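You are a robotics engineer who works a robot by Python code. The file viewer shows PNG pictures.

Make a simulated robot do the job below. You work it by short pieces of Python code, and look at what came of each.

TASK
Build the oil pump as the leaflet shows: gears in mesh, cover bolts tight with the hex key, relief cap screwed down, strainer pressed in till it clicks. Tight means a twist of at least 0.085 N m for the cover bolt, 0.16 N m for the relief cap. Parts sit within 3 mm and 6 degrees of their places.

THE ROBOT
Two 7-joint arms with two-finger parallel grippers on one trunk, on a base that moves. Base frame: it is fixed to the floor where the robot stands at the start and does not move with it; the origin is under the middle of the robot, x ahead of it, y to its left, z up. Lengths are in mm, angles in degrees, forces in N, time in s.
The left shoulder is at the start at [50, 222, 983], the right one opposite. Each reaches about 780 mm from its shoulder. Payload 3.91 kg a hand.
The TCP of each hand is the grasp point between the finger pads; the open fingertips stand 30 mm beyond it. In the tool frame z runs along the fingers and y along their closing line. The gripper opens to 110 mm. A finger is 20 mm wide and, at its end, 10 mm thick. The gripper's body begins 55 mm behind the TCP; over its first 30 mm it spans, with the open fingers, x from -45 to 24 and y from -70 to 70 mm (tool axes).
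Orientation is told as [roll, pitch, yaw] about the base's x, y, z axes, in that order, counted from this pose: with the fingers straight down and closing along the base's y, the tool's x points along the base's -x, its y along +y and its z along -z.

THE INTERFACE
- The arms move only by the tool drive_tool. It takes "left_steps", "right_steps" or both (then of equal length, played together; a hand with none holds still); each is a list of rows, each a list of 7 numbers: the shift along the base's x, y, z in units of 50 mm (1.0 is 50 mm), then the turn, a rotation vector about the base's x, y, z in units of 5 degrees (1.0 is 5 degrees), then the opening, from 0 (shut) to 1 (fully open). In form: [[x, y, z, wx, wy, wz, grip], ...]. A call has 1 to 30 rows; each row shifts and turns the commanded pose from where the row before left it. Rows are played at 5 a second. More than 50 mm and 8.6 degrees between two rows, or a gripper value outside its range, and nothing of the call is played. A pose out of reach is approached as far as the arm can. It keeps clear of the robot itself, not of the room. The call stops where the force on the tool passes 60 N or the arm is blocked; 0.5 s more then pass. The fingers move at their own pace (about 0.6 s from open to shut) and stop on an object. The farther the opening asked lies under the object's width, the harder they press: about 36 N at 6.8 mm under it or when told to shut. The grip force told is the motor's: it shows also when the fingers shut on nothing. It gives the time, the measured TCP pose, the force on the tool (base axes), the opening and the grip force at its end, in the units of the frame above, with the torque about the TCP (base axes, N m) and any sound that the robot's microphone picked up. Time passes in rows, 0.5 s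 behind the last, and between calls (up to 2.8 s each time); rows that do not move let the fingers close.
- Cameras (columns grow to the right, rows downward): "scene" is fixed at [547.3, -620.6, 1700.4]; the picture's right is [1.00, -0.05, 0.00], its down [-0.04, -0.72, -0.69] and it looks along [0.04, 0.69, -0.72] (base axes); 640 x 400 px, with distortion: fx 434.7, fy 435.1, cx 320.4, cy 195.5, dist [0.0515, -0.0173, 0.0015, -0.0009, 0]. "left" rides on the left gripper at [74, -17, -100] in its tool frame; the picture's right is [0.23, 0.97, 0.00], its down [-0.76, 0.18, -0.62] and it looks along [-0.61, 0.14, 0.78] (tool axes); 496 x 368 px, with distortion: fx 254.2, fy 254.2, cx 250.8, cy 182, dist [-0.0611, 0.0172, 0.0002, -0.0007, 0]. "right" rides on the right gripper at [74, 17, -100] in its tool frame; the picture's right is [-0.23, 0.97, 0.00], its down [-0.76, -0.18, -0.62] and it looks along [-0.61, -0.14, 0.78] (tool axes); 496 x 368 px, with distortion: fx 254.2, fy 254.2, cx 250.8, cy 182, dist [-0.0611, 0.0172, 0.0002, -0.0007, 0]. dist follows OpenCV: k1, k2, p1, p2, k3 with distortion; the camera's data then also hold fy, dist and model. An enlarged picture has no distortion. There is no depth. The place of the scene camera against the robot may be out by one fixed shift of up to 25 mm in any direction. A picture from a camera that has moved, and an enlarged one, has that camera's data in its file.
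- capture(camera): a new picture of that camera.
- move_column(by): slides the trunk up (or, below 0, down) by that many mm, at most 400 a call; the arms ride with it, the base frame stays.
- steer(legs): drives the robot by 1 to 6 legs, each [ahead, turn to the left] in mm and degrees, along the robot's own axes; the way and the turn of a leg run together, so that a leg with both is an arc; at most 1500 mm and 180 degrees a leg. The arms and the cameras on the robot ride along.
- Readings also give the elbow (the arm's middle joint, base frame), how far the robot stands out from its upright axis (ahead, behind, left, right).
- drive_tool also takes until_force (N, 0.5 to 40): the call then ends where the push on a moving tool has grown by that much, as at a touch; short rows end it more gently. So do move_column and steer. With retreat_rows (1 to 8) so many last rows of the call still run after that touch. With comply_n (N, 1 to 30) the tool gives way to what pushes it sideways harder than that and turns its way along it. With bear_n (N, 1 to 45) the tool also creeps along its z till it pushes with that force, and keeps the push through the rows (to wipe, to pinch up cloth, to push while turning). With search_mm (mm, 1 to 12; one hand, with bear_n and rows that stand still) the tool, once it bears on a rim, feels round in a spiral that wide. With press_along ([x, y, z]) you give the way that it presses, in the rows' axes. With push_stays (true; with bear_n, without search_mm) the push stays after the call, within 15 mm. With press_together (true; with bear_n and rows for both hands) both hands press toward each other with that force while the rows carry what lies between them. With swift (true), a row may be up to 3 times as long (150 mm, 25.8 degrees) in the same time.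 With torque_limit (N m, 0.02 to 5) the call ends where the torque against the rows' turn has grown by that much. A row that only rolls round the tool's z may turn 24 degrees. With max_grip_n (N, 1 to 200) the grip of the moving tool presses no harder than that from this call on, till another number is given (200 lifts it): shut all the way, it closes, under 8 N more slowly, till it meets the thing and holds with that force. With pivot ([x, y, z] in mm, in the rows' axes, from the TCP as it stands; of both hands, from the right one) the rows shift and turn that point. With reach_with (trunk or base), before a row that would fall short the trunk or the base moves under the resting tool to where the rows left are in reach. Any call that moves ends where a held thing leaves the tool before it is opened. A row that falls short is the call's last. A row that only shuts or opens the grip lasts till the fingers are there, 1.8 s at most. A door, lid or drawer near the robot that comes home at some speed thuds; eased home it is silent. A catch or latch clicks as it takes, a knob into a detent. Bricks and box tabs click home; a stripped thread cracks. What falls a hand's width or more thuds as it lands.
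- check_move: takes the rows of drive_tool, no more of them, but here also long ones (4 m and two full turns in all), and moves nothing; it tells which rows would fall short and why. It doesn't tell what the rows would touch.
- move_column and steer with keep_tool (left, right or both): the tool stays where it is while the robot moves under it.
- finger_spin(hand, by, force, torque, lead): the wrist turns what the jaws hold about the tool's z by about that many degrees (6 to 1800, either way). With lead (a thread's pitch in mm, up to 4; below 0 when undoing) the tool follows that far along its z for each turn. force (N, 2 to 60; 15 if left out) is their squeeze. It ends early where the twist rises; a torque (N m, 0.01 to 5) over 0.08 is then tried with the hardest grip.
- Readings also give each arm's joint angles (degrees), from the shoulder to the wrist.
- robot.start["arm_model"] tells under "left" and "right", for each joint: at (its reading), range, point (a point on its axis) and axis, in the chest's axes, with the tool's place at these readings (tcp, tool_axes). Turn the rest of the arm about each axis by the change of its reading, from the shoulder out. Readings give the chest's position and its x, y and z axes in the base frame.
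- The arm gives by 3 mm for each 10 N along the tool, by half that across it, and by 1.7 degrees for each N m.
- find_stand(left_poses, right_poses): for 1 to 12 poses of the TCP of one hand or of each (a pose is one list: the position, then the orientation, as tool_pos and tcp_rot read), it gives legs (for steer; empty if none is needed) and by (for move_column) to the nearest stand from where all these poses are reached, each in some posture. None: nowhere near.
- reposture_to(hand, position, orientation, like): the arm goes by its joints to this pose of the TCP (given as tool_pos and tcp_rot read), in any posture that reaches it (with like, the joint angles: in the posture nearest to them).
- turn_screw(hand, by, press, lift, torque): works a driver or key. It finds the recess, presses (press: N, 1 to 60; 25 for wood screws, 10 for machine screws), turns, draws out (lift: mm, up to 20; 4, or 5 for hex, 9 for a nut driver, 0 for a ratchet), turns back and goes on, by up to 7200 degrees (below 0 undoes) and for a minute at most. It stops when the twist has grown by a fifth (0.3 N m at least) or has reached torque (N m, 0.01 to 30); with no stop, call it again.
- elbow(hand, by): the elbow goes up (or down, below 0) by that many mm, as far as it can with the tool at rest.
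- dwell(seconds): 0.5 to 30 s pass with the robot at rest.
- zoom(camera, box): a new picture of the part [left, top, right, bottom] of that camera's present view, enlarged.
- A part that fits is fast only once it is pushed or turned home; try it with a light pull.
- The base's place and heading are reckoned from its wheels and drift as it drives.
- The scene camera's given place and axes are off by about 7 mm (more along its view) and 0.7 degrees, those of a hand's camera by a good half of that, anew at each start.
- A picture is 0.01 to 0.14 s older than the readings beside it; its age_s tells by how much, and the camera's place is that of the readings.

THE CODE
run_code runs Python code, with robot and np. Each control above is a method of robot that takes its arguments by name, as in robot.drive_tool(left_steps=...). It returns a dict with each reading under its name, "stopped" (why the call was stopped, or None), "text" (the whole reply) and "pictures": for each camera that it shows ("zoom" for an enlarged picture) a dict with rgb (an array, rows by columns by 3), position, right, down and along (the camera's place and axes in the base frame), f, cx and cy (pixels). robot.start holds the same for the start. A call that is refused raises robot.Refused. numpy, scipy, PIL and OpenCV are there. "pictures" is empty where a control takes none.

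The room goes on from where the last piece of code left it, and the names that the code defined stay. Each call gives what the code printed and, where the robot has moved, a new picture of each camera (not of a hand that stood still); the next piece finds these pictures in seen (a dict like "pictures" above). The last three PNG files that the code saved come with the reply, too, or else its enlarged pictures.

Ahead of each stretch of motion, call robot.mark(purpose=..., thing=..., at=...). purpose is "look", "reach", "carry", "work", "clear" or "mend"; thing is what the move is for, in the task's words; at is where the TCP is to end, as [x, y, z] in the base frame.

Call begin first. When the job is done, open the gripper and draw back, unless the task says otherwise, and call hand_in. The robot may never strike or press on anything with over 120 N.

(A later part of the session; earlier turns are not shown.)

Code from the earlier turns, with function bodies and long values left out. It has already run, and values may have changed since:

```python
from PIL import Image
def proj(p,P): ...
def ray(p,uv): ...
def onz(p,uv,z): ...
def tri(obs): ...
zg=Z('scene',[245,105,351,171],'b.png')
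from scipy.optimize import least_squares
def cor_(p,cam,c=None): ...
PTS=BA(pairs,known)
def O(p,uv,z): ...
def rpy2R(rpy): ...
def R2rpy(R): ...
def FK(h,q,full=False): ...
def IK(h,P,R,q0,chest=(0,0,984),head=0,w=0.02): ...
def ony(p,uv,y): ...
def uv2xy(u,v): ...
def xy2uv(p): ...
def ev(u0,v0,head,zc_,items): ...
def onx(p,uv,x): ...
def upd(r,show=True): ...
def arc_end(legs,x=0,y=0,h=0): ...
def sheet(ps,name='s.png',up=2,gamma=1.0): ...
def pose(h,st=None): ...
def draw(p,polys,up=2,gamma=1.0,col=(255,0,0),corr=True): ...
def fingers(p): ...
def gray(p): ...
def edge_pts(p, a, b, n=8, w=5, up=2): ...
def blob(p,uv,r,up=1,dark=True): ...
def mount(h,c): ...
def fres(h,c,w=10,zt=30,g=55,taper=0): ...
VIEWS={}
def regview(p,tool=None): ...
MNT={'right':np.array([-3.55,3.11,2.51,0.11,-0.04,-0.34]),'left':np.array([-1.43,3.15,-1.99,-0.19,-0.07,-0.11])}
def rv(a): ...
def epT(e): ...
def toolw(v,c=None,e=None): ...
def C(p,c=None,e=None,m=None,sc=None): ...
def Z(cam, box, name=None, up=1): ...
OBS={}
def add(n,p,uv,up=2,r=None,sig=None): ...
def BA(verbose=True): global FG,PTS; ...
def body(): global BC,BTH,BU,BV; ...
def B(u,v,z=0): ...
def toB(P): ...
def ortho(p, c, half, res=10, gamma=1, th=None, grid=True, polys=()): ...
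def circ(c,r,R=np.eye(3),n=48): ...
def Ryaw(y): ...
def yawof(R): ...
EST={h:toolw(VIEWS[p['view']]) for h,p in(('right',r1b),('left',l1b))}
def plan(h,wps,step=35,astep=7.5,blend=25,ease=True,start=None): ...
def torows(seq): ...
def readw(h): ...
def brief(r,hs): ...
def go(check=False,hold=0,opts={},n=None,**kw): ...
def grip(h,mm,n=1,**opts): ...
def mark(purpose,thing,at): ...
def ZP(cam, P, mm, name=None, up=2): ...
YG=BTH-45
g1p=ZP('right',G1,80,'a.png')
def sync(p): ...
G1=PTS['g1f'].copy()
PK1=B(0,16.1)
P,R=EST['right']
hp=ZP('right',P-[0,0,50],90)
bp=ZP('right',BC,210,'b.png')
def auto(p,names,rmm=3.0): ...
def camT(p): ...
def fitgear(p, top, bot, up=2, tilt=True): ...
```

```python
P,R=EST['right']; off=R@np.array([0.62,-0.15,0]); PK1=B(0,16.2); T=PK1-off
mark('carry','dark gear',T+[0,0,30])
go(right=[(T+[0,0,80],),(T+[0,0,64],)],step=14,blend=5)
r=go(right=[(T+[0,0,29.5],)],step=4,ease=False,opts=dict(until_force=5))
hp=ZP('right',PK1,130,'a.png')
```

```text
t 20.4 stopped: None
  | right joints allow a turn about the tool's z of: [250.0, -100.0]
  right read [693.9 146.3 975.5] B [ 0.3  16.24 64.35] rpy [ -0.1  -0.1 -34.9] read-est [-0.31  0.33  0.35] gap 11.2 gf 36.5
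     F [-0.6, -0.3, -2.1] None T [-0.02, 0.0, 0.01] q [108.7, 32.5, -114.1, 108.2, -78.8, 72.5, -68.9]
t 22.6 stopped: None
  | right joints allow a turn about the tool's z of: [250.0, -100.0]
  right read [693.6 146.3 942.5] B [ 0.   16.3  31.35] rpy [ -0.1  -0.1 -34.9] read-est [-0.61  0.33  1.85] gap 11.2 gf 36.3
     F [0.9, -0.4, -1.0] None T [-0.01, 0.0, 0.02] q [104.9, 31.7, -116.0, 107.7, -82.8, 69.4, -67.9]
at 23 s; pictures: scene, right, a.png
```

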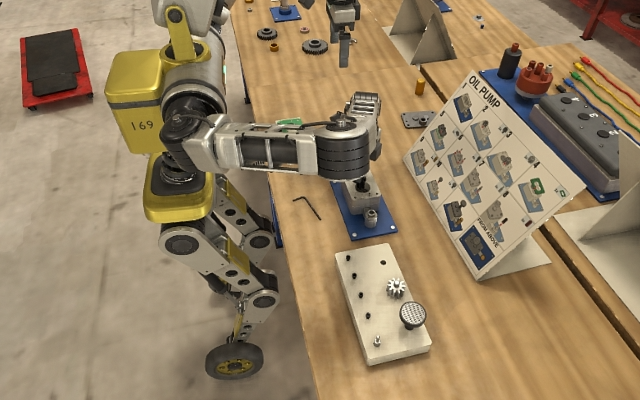

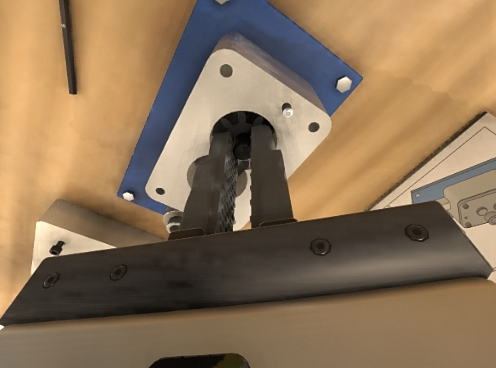

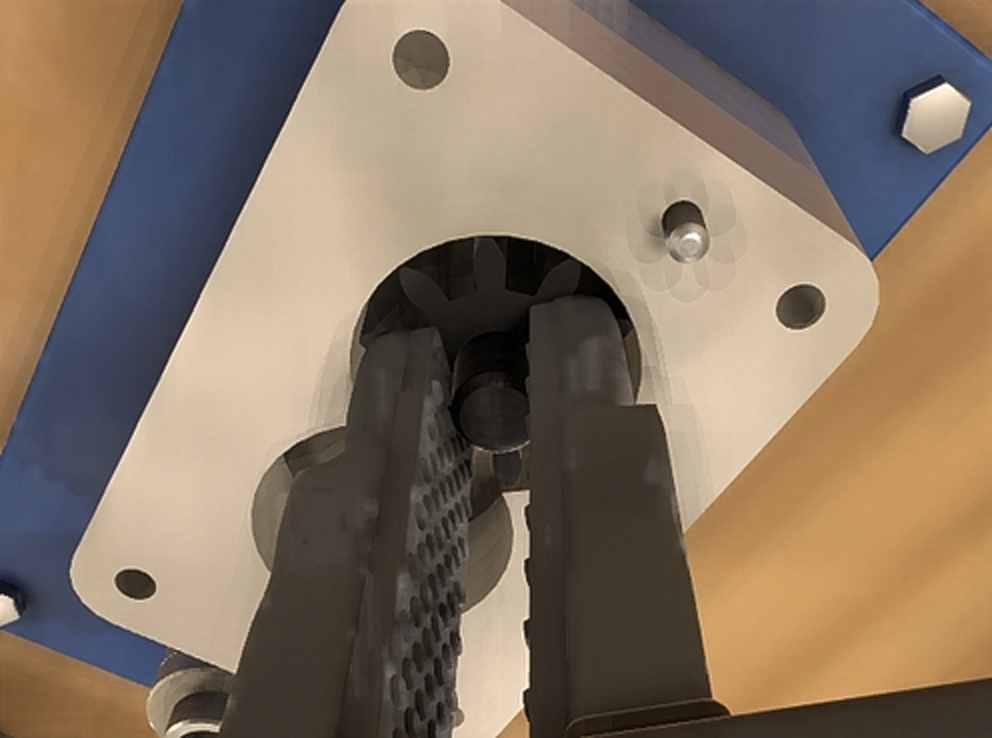

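```python
def locate(p,verbose=True):
    # refit only this view's pose from known points
    v=VIEWS[p['view']]; L=[(o,PTS[n]) for n in OBS if n in PTS for o in OBS[n] if o[0].get('view')==p['view']]
    def res(c): return np.r_[np.concatenate([(proj(C(o[0],c),P)[0]-o[1])/o[2] for o,P in L]),c/[.8,.8,.8,.07,.07,.07]]
    s=least_squares(res,v['c']); v['c']=s.x; e0=EST[p['cam']][0]; sync(p)
    if verbose: print('located B',toB(EST[p['cam']][0]),'rpy',R2rpy(EST[p['cam']][1]),'vs est',EST[p['cam']][0]-e0,'c',s.x,'res',np.abs(s.fun[:-6]).max())
auto(hp,['hA','hB','hC']); add('dP',hp,(688,244)); add('pbC',hp,(935,119)); locate(hp)
P,R=EST['right']; G2=PTS['g2'].copy(); G2[2]=905.1
mark('clear','dark gear',P+[0,0,40]); grip('right',20)
mark('reach','light gear',G2+[0,0,70])
go(right=[(P+[0,0,55],None,24),(G2+[0,0,85],YG-18,36),(G2+[0,0,68],YG-18,36)],blend=25)
g2p=ZP('right',G2,80,'a.png'); s2=ZP('scene',BC,150,'b.png')
```

```text
hA shift px [-0.78 -0.39]
hB shift px [-1.17  0.89]
hC shift px [-2.21  0.56]
located B [ 0.54 16.78 31.33] rpy [ -0.12  -0.13 -34.98] vs est [-0.17  0.9   1.83] c [0.04 0.53 0.48 0.   0.01 0.06] res 1.4416057184668791
t 23.1 stopped: None
  | right joints allow a turn about the tool's z of: [250.0, -100.0]
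  right read [693.7 146.3 942.3] B [ 0.1  16.28 31.15] rpy [ -0.   -0.1 -34.9] read-est [-0.34 -0.57 -0.18] gap 20.1 gf 0.0
     F [-0.8, -1.0, 2.2] [-0.28, -0.69, 1.29] T [0.02, -0.01, -0.01] q [104.9, 31.7, -116.0, 107.7, -82.9, 69.3, -67.8]
t 26.1 stopped: None
  | right joints allow a turn about the tool's z of: [270.0, -70.0]
  right read [ 732.4 -167.6  972.9] B [ -16.54 -299.56   61.75] rpy [ -0.    0.5 -52.7] read-est [-1.23 -0.48 -0.2 ] gap 35.8 gf 0.1
     F [0.1, -0.6, 0.3] None T [0.02, 0.01, -0.03] q [112.3, 74.8, -119.3, 95.6, -84.5, 81.9, -102.9]
at 26 s; pictures: scene, right, a.png, b.png
```

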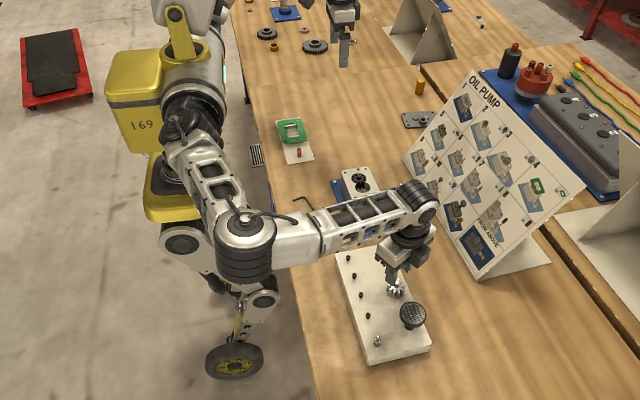

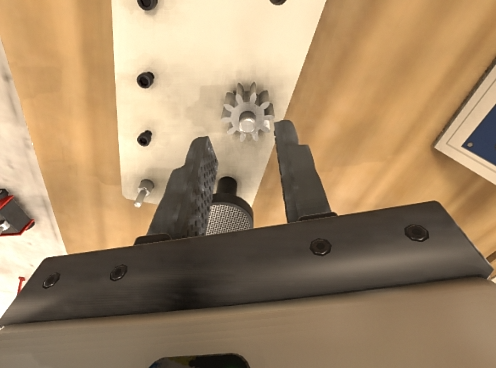

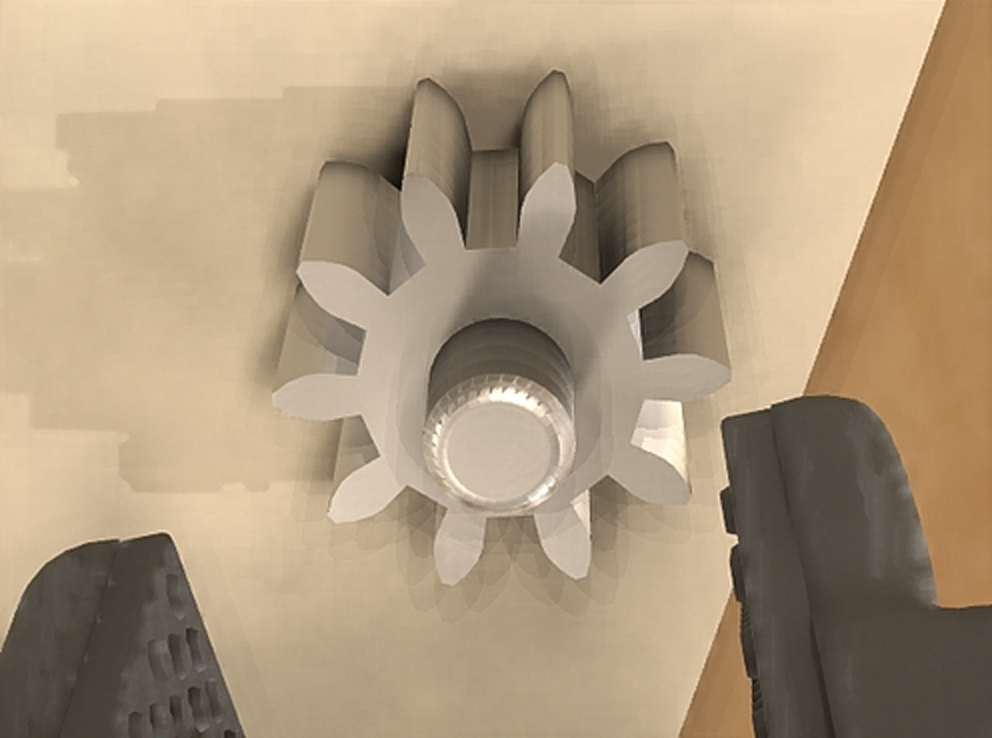

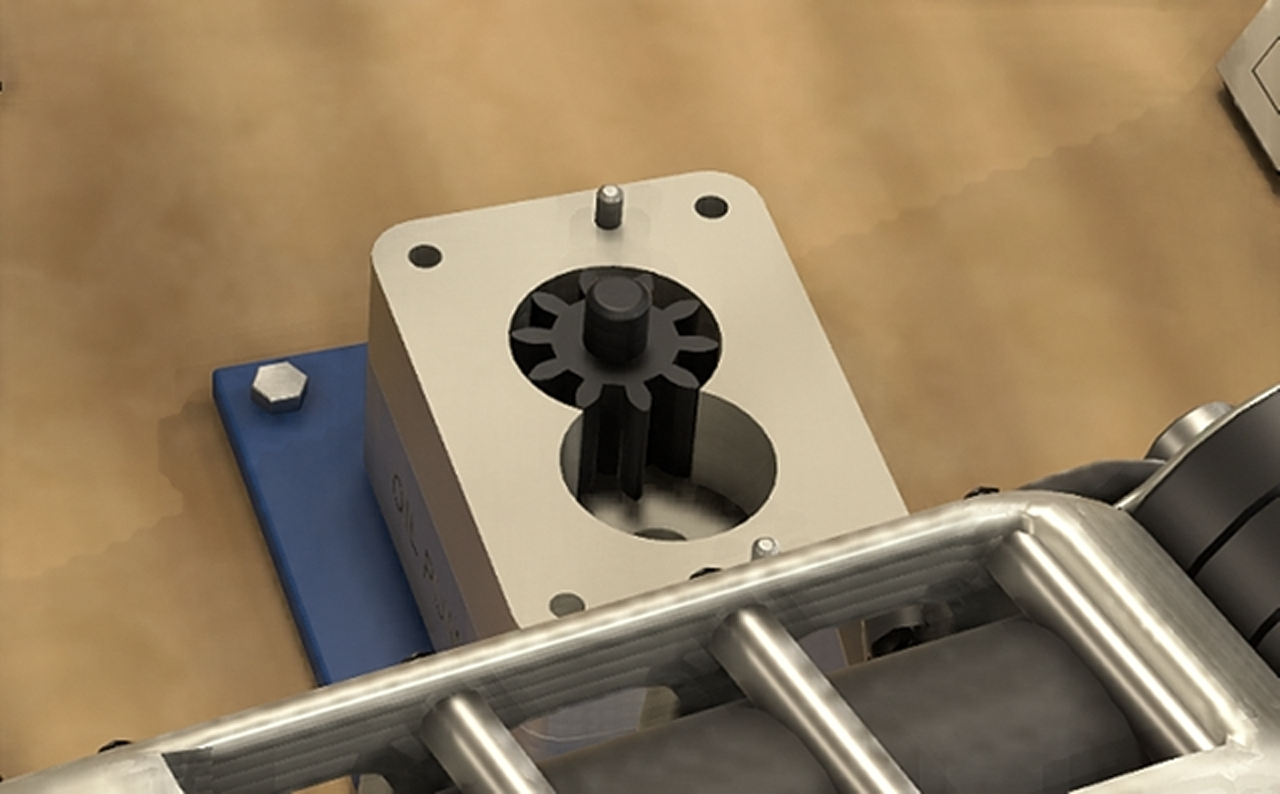

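```python
r3=Z('right',[95,50,245,215],'a.png',2)
v=VIEWS[g2p['view']]; print(v['Pt'],v['Pc'],R2rpy(v['R']))
tips=[(561,164),(685,245),(730,373),(688,499),(581,576),(450,584),(332,519),(273,402),(299,267),(408,175)]
def gearw(p,tips,z,up=2):
    T=np.array([O(p,(np.array(t)+.5)/up-.5,z) for t in tips]); c=T.mean(0); d=T-c
    print('gear',c,toB(c),np.linalg.norm(d,axis=1).mean(),(np.degrees(np.arctan2(d[:,1],d[:,0]))-BTH)%36); return c
gearw(g2p,tips,905.1)
Image.fromarray(ortho(s2,B(0,16.2,-.3),25,16,gamma=.6)).save('b.png')
```

```text
[ 732.4 -167.6  972.9] [ 733.01 -167.6   971.82] [  0.02   0.52 -52.86]
gear [ 734.24 -167.9   905.1 ] [ -14.79 -300.17   -6.05] 18.85586502744537 [17.9  17.82 18.51 18.24 18.08 18.5  18.05 18.54 18.16 18.56]
at 26 s; pictures: a.png, b.png
```

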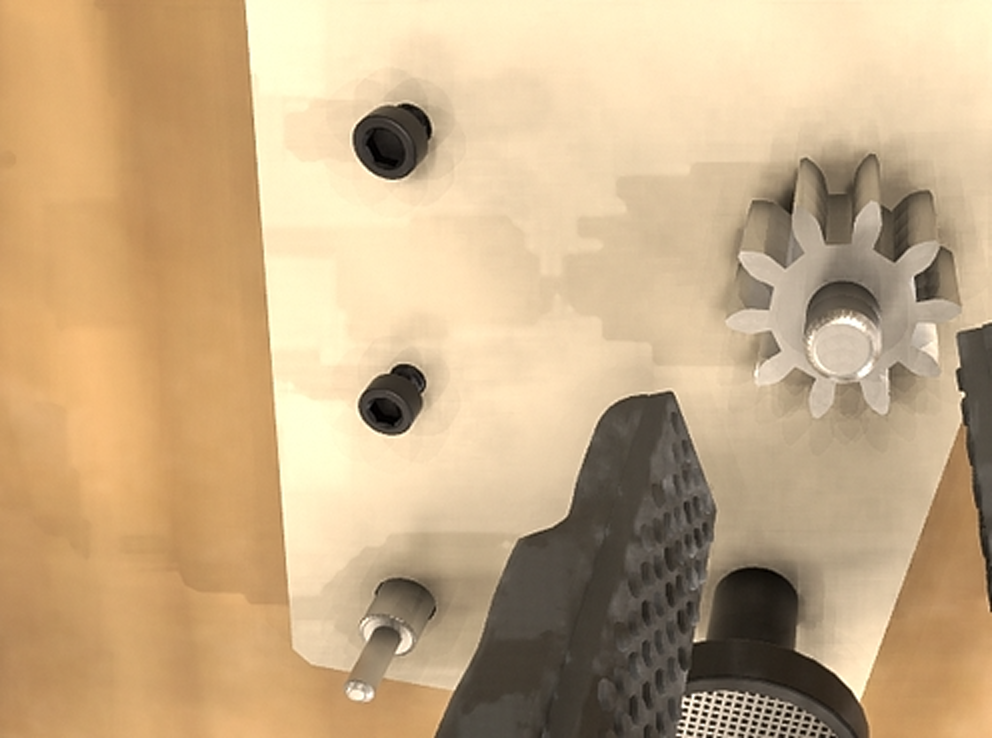

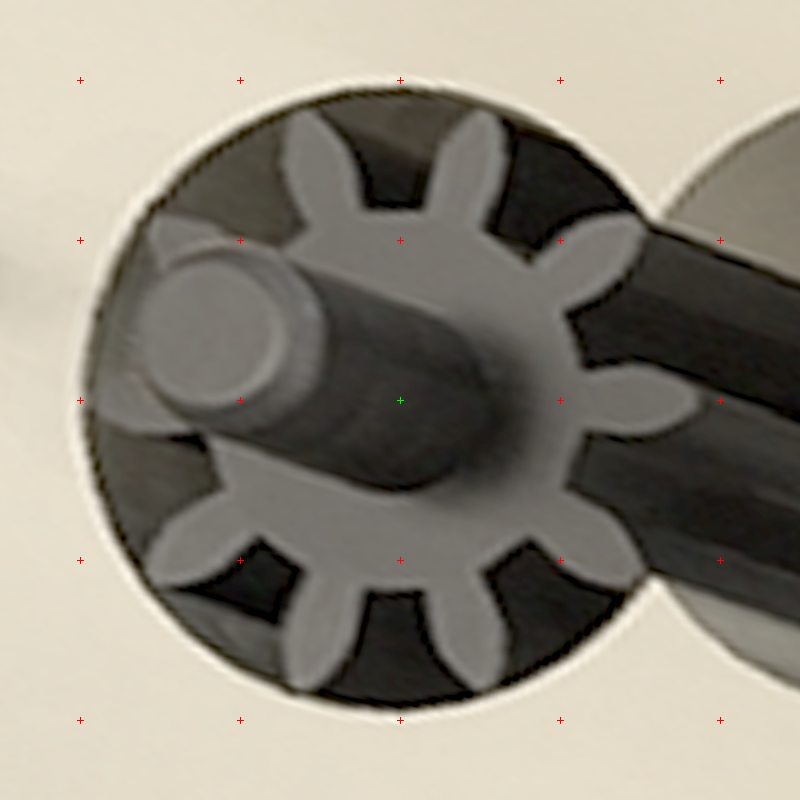

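```python
add('b3',r3,(385,147));add('b4',r3,(384,410));add('pl',r3,(358,691));add('g2',g2p,(498,458));locate(r3)
G2=gearw(g2p,tips,905.1)
mark('reach','light gear',G2+[0,0,32]); go(right=[(G2+[0,0,50],YG-18,28),(G2+[0,0,32.3],YG-18,26)],step=15,blend=8)
grip('right',0)
P,R=EST['right']; hp=ZP('right',P-[0,0,35],80)
Image.fromarray(draw(hp,[circ(P-[0,0,32.3],18.85),circ(P-[0,0,32.3],6)],gamma=1)).save('a.png')
```

```text
located B [ -16.7  -298.4    61.03] rpy [ -0.04   0.51 -52.75] vs est [-1.59  0.64 -0.92] c [-0.66  1.12 -0.18 -0.05  0.04  0.11] res 2.4470620536310306
gear [ 733.5  -166.76  905.1 ] [ -15.31 -298.92   -6.05] 18.837348539135625 [18.01 17.95 18.65 18.37 18.2  18.61 18.18 18.68 18.28 18.67]
t 27.5 stopped: None
  | right joints allow a turn about the tool's z of: [270.0, -70.0]
  right read [ 735.5 -166.4  937.5] B [ -13.28 -298.92   26.35] rpy [  0.   -0.2 -53.2] read-est [2.   0.36 0.1 ] gap 25.7 gf 0.1
     F [0.4, -0.1, -0.3] None T [-0.04, -0.04, -0.01] q [110.8, 73.1, -124.4, 94.8, -85.2, 75.2, -102.0]
t 28.1 stopped: None
  | right joints allow a turn about the tool's z of: [270.0, -70.0]
  right read [ 735.3 -166.6  937.5] B [ -13.51 -299.08   26.35] rpy [  0.   -0.2 -53.2] read-est [1.8  0.16 0.1 ] gap 11.0 gf 36.3
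     F [-0.6, -0.5, -0.3] [-0.58, -0.31, -0.18] T [0.0, -0.02, -0.03] q [110.9, 73.1, -124.4, 94.8, -85.3, 75.2, -102.0]
at 28 s; pictures: scene, right, a.png
```

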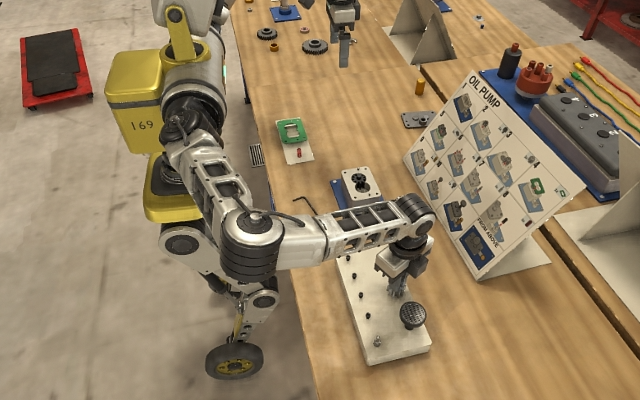

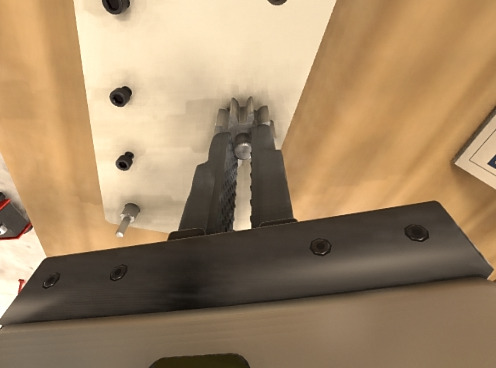

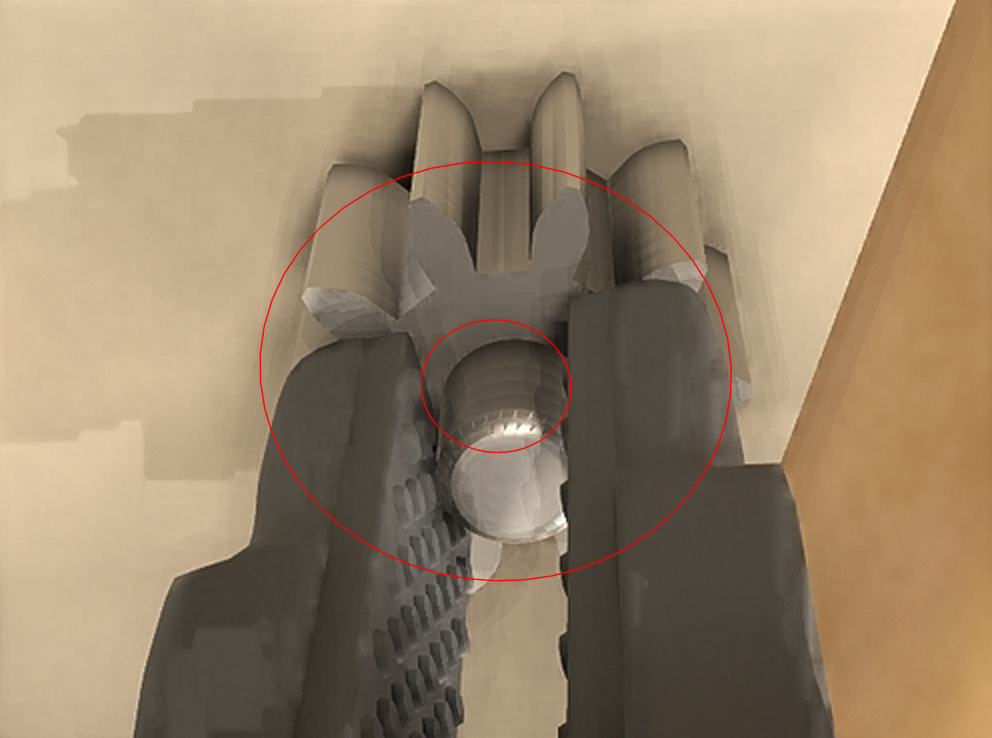

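```python
P,R=EST['right']; PK2=B(0,-16.2)
mark('carry','light gear',PK2+[0,0,32])
go(right=[(P+[0,0,22],),],step=14)
go(right=[(P+[0,0,70],),(PK2+[0,0,102],YG),(PK2+[0,0,76],YG)],blend=30)
P,R=EST['right']
hp=ZP('right',P-[0,0,45],85,'a.png'); bp=ZP('right',BC,190,'b.png')
```

```text
t 29.2 stopped: None
  | right joints allow a turn about the tool's z of: [270.0, -70.0]
  right read [ 734.5 -166.   960.9] B [ -14.19 -298.35   49.75] rpy [  0.   -0.2 -53.2] read-est [1.   0.76 1.5 ] gap 11.0 gf 36.0
     F [0.2, 0.1, -1.4] None T [0.01, -0.01, -0.05] q [113.1, 73.8, -122.7, 95.4, -84.8, 79.0, -102.0]
t 31.9 stopped: None
  | right joints allow a turn about the tool's z of: [250.0, -100.0]
  right read [700.9 113.6 986.3] B [  1.49 -17.18  75.15] rpy [  0.1  -0.1 -34.8] read-est [ 1.63 -0.7  -0.85] gap 11.0 gf 35.8
     F [-0.1, -0.8, -1.3] None T [0.0, 0.0, 0.0] q [108.8, 39.0, -112.6, 109.8, -79.7, 75.3, -73.0]
at 32 s; pictures: scene, right, a.png, b.png
```

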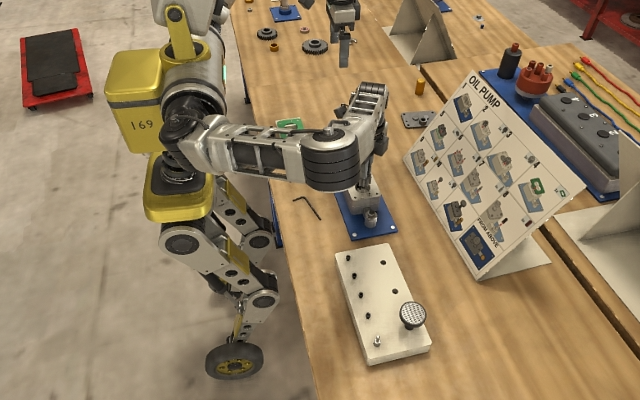

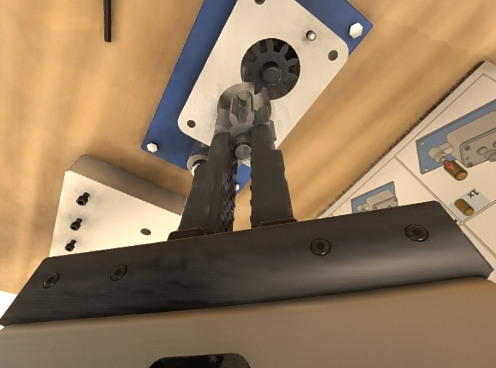

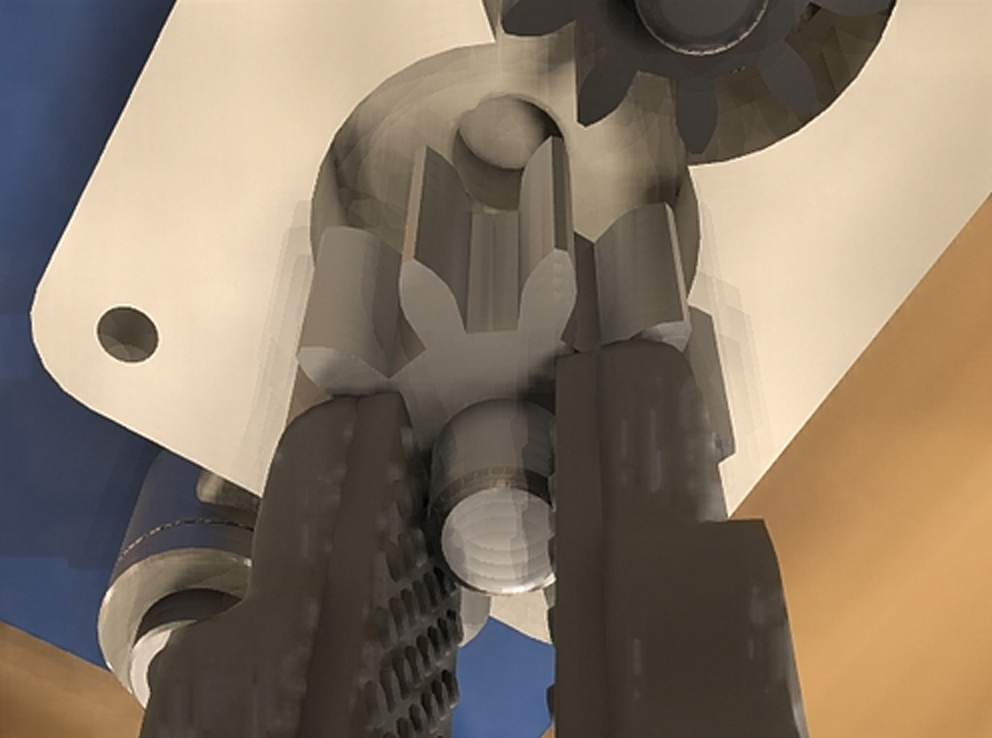

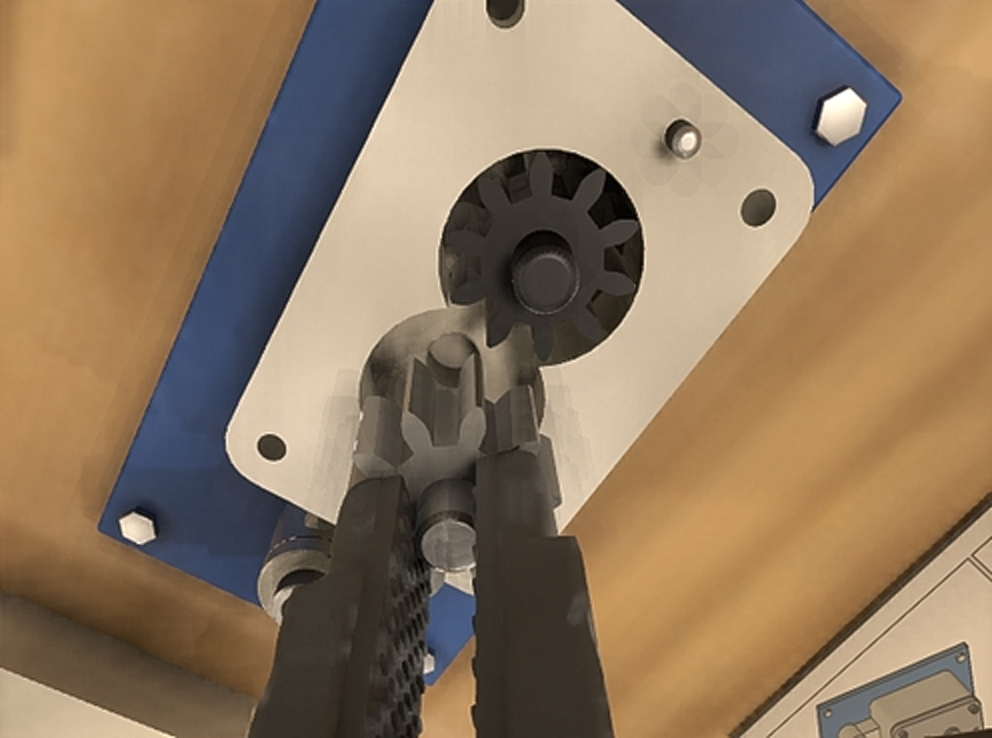

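```python
auto(bp,['hA','hC']); add('pbC',bp,(842,115)); add('pbA',bp,(137,527)); add('dP',bp,(685,143)); locate(bp)
gx=fitgear(hp,{0:(563,250),1:(684,322),-1:(408,262),-2:(302,351)},{0:(558,137),-1:(423,148),1:(669,205),-2:(323,232)},tilt=False)
P,R=EST['right']; d=R@[np.cos(np.radians(gx[3])),np.sin(np.radians(gx[3])),0]; print('phase',(np.degrees(np.arctan2(d[1],d[0]))-BTH)%36)
```

```text
hA shift px [0.21 1.76]
hC shift px [-0.98  2.75]
located B [  1.05 -16.41  75.74] rpy [  0.25  -0.22 -35.  ] vs est [ 1.07 -0.02 -0.26] c [-0.58  0.79  0.23 -0.02  0.    0.01] res 1.2429470837978822
gear in tool [-0.02 -0.21 32.66 25.99  0.    0.   23.81] rms 1.4675254470054933
phase 0.9569749568075991
at 32 s; pictures: none, as the robot has not moved
```

```python
P,R=EST['right']; T=PK2-R@np.array([0,-0.15,0]); Y=yawof(R)-0.8
mark('carry','light gear',T+[0,0,32])
go(right=[(T+[0,0,62],Y)],step=7)
r=go(right=[(T+[0,0,31.8],)],step=4,ease=False,opts=dict(until_force=5))
hp=ZP('right',PK2,130,'a.png')
```

```text
t 32.9 stopped: None
  | right joints allow a turn about the tool's z of: [250.0, -100.0]
  right read [699.7 113.2 972.6] B [  0.23 -17.36  61.45] rpy [  0.1  -0.2 -36. ] read-est [ 0.35 -1.22 -0.55] gap 11.0 gf 35.7
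     F [-0.2, -0.3, -1.6] None T [-0.03, 0.03, 0.01] q [108.9, 38.4, -114.9, 109.9, -80.3, 73.0, -71.6]
t 34.9 stopped: None
  | right joints allow a turn about the tool's z of: [250.0, -100.0]
  right read [698.8 113.5 943.2] B [ -0.6  -16.91  32.05] rpy [  0.2  -0.1 -35.9] read-est [-0.55 -0.92  0.25] gap 11.0 gf 35.9
     F [-0.2, 0.1, -0.9] None T [0.01, 0.02, 0.0] q [105.3, 37.8, -116.6, 109.4, -84.0, 70.0, -70.8]
at 35 s; pictures: scene, right, a.png
```

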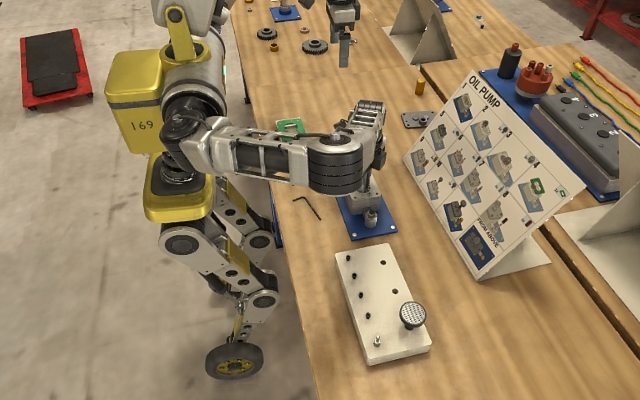

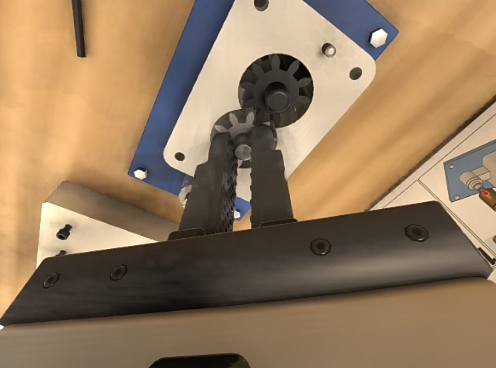

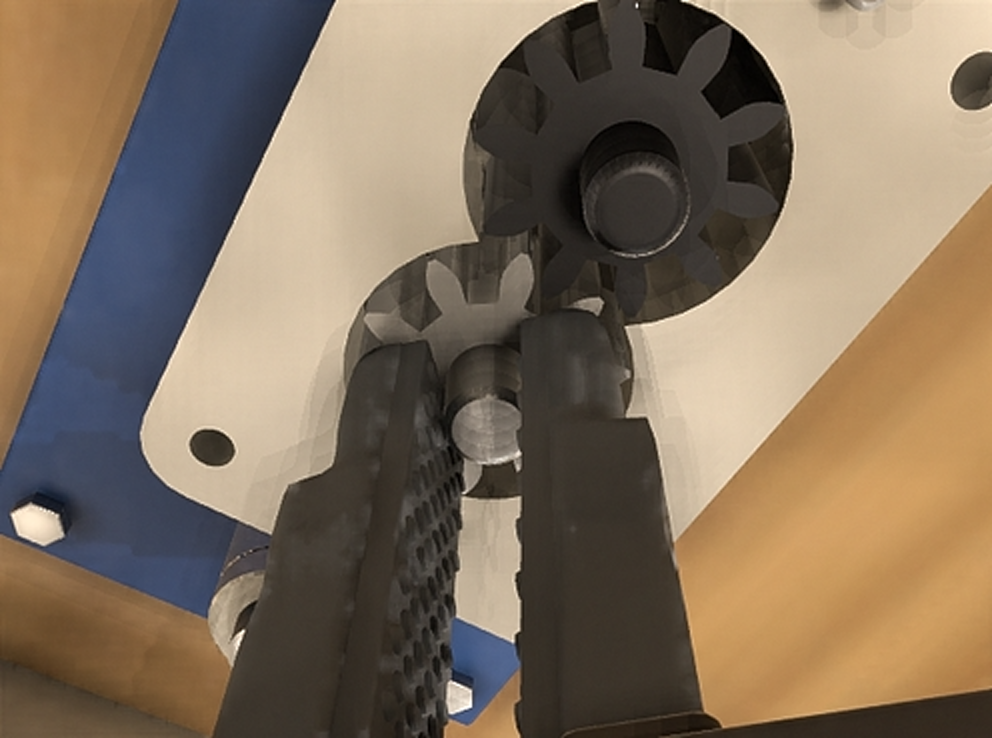

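```python
P,R=EST['right']
mark('clear','light gear',P+[0,0,40]); grip('right',19)
GC=np.mean([PTS[n] for n in('gA','gB','gC','gD')],0); print(GC,toB(GC))
wl=[(GC+[10,0,160],BTH+90,104),(GC+[0,0,80],BTH+90,104)]
wr=[(P+[0,0,70],None,22),(PTS['b1']+[0,0,125],YG,26)]
go(left=wl,right=wr,check=True)
mark('reach','gasket',GC+[0,0,80]); go(left=wl,right=wr,blend=35)
gp=ZP('left',GC,200,'a.png'); s3=ZP('scene',BC,150,'b.png')
```

```text
t 35.5 stopped: None
  | right joints allow a turn about the tool's z of: [250.0, -100.0]
  right read [698.9 113.6 943.2] B [ -0.48 -16.83  32.05] rpy [  0.2  -0.1 -35.9] read-est [-0.45 -0.82  0.25] gap 19.0 gf 0.1
     F [-0.6, 0.2, 0.0] [-0.35, -0.33, -0.15] T [-0.03, 0.03, -0.04] q [105.3, 37.8, -116.5, 109.4, -84.1, 70.0, -70.7]
[524.69 416.04 862.63] [-119.27  311.37  -48.52]
16 rows: every row is in reach
t 39.1 stopped: None
  | left joints allow a turn about the tool's z of: [170.0, -170.0]
  | right joints allow a turn about the tool's z of: [270.0, -70.0]
  left read [524.7 416.4 942.4] B [-119.2   311.71   31.25] rpy [ 0.2  0.1 99.9] read-est [ 0.01  0.36 -0.23] gap 103.8 gf 0.1
     F [0.3, -0.5, 0.1] None T [0.01, 0.0, -0.01] q [114.4, 48.7, -127.1, 142.5, -94.5, 66.4, 3.9]
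  right read [ 642.2  -83.  1019.6] B [ -90.6  -200.53  108.45] rpy [ -0.    0.1 -35. ] read-est [-0.56 -0.98  0.26] gap 25.1 gf 0.0
     F [0.1, -0.1, -0.8] None T [0.0, 0.01, -0.01] q [122.2, 81.2, -116.9, 123.9, -83.2, 91.4, -97.9]
at 39 s; pictures: scene, right, left, a.png, b.png
```

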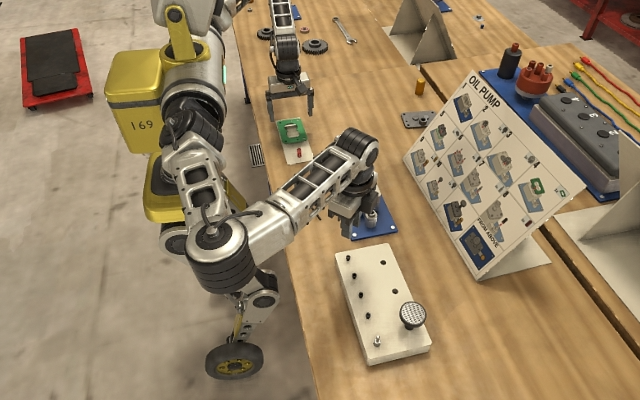

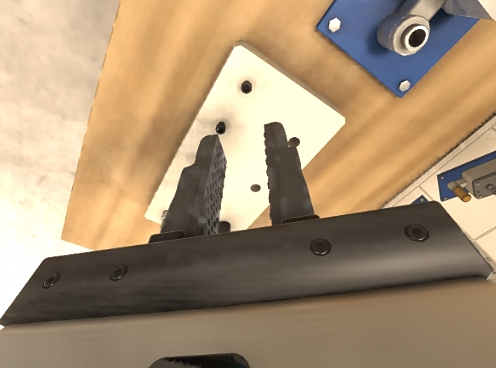

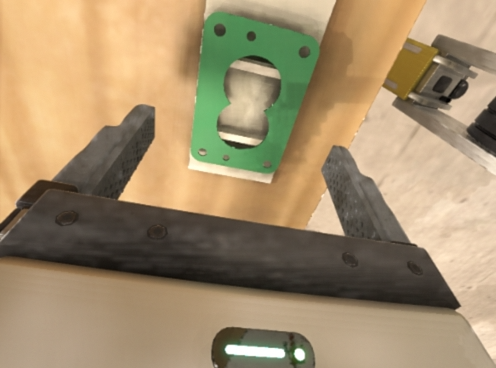

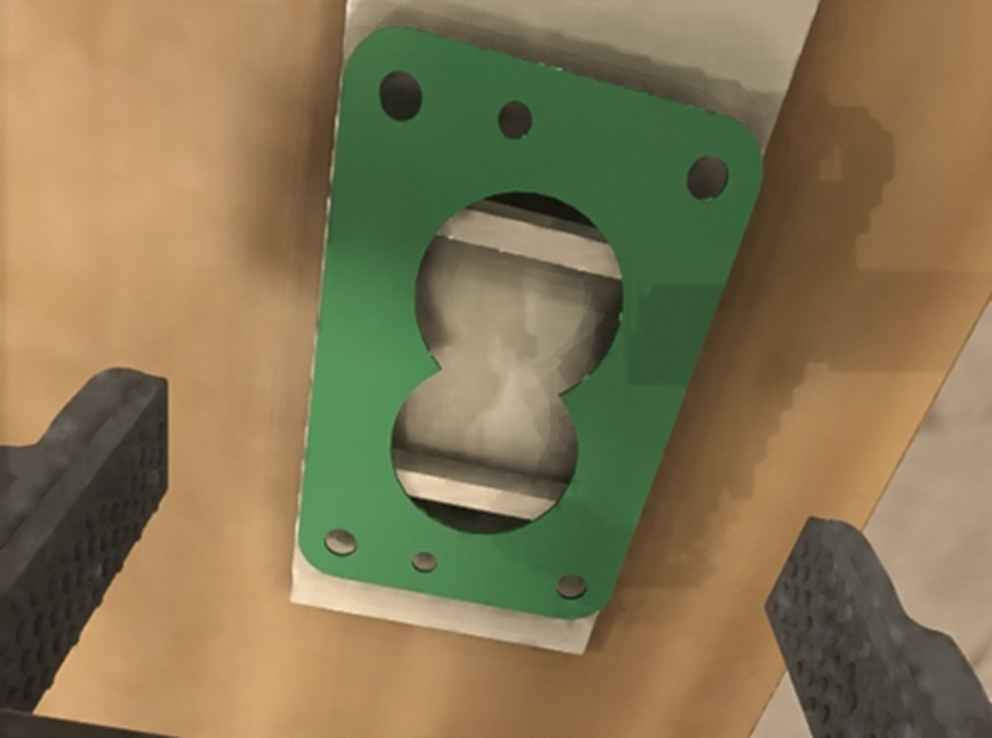

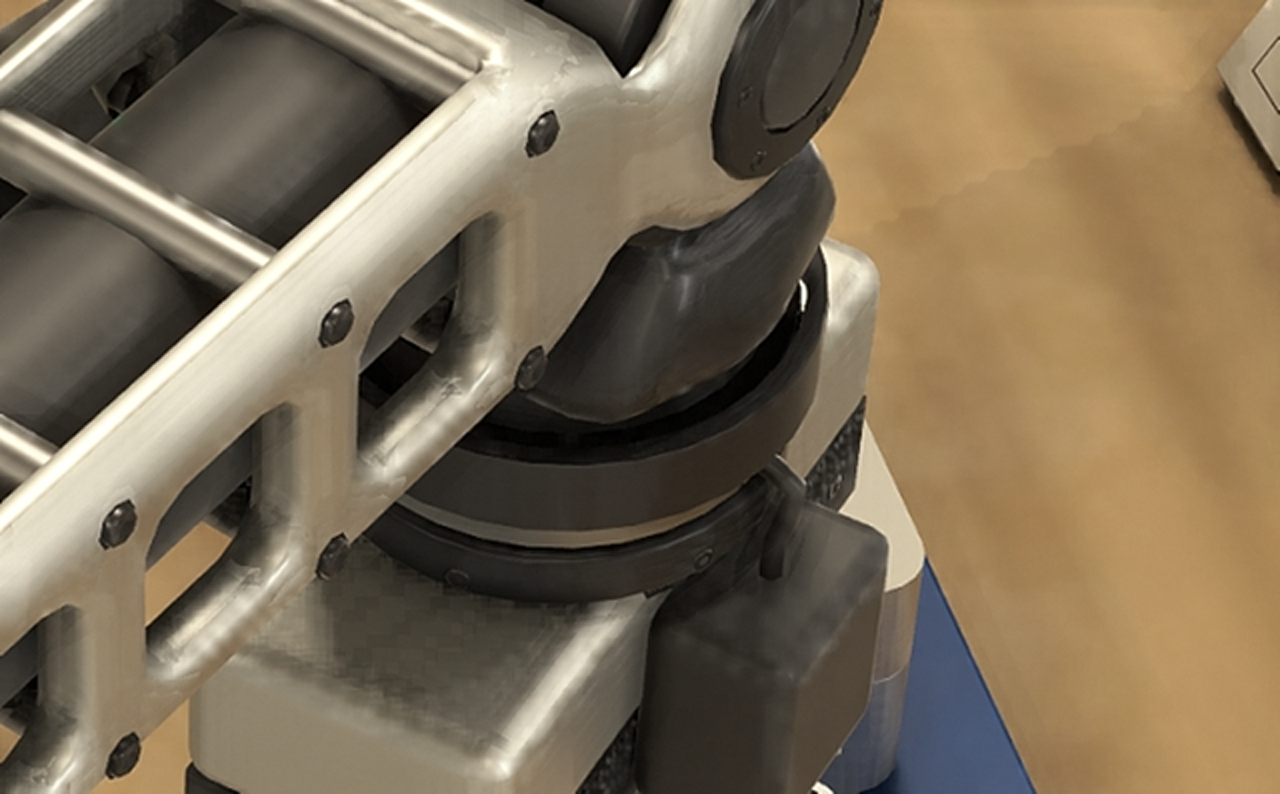

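```python
def green(p):
    a=p['rgb'].astype(np.float32); return (a[...,1]-a[...,0])/(a.sum(2)+30)
def gblob(p,uv,r,up=2):
    g=green(p); q=dict(rgb=np.repeat((np.clip(g,-.05,.3)*800+40)[...,None],3,2)); return blob(q,uv,r,up)
for n,uv,rr in (('gD',(401,96),23),('gA',(707,177),21),('gC',(340,542),14),('gB',(571,586),14)):
    u=gblob(gp,uv,rr); print(n,u*2+.5); add(n,gp,u,1,sig=.5)
sg=ZP('scene',GC+[0,-40,0],250,'b.png')
auto_ok=[]
for n in('gA','gB','gC','gD'):
    uv=proj(C(sg),PTS[n])[0]; u=gblob(sg,uv,7,1); print(n,u-uv); OBS[n]=[o for o in OBS[n] if o[0] is not zg]; add(n,sg,u,1,sig=.5)
rl=ZP('right',PTS['rel'],130,'c.png')
BA(False); body()
for n in('gA','gB','gC','gD'): print(n,PTS[n],toB(PTS[n]))
GC=np.mean([PTS[n] for n in('gA','gB','gC','gD')],0); sync(gp); print(GC,EST['left'][0],VIEWS[gp['view']]['c'])
Image.fromarray(ortho(gp,GC,(65,45),8)).save('a.png')
```

```text
gD [400.41  94.4 ]
gA [706.85 176.41]
gC [340.07 541.7 ]
gB [571.02 585.49]
gA [-0.62  1.33]
gB [0.11 0.96]
gC [-0.69  0.77]
gD [0.27 1.02]
cost 31.6 n 194 scene [  4.59  19.56 -13.32  -0.72   0.1    0.62] 
mnt {'right': array([-2.39,  2.84,  1.15,  0.06,  0.04, -0.56]), 'left': array([-0.42,  2.78, -3.2 , -0.26, -0.03, -0.15])} fg [ 9.67 30.01 55.52] ep {0: array([ 5.  , -7.78, -0.2 ]), 1: array([0., 0., 0.])}
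body [696.21 130.26 911.5 ] 10.074156490394408 56.000796749960315 91.94129809842275
gA [504.27 364.71 864.51] [-147.97  264.41  -46.99]
gB [488.05 456.05 864.01] [-147.96  357.18  -47.49]
gC [543.4  466.49 863.38] [-91.65 357.77 -48.12]
gD [559.6  374.54 864.29] [-91.77 264.41 -47.21]
[523.83 415.45 864.05] [524.46 416.28 943.41] [ 0.1  -0.14 -0.21 -0.01 -0.   -0.01]
at 39 s; pictures: b.png, c.png, a.png
```

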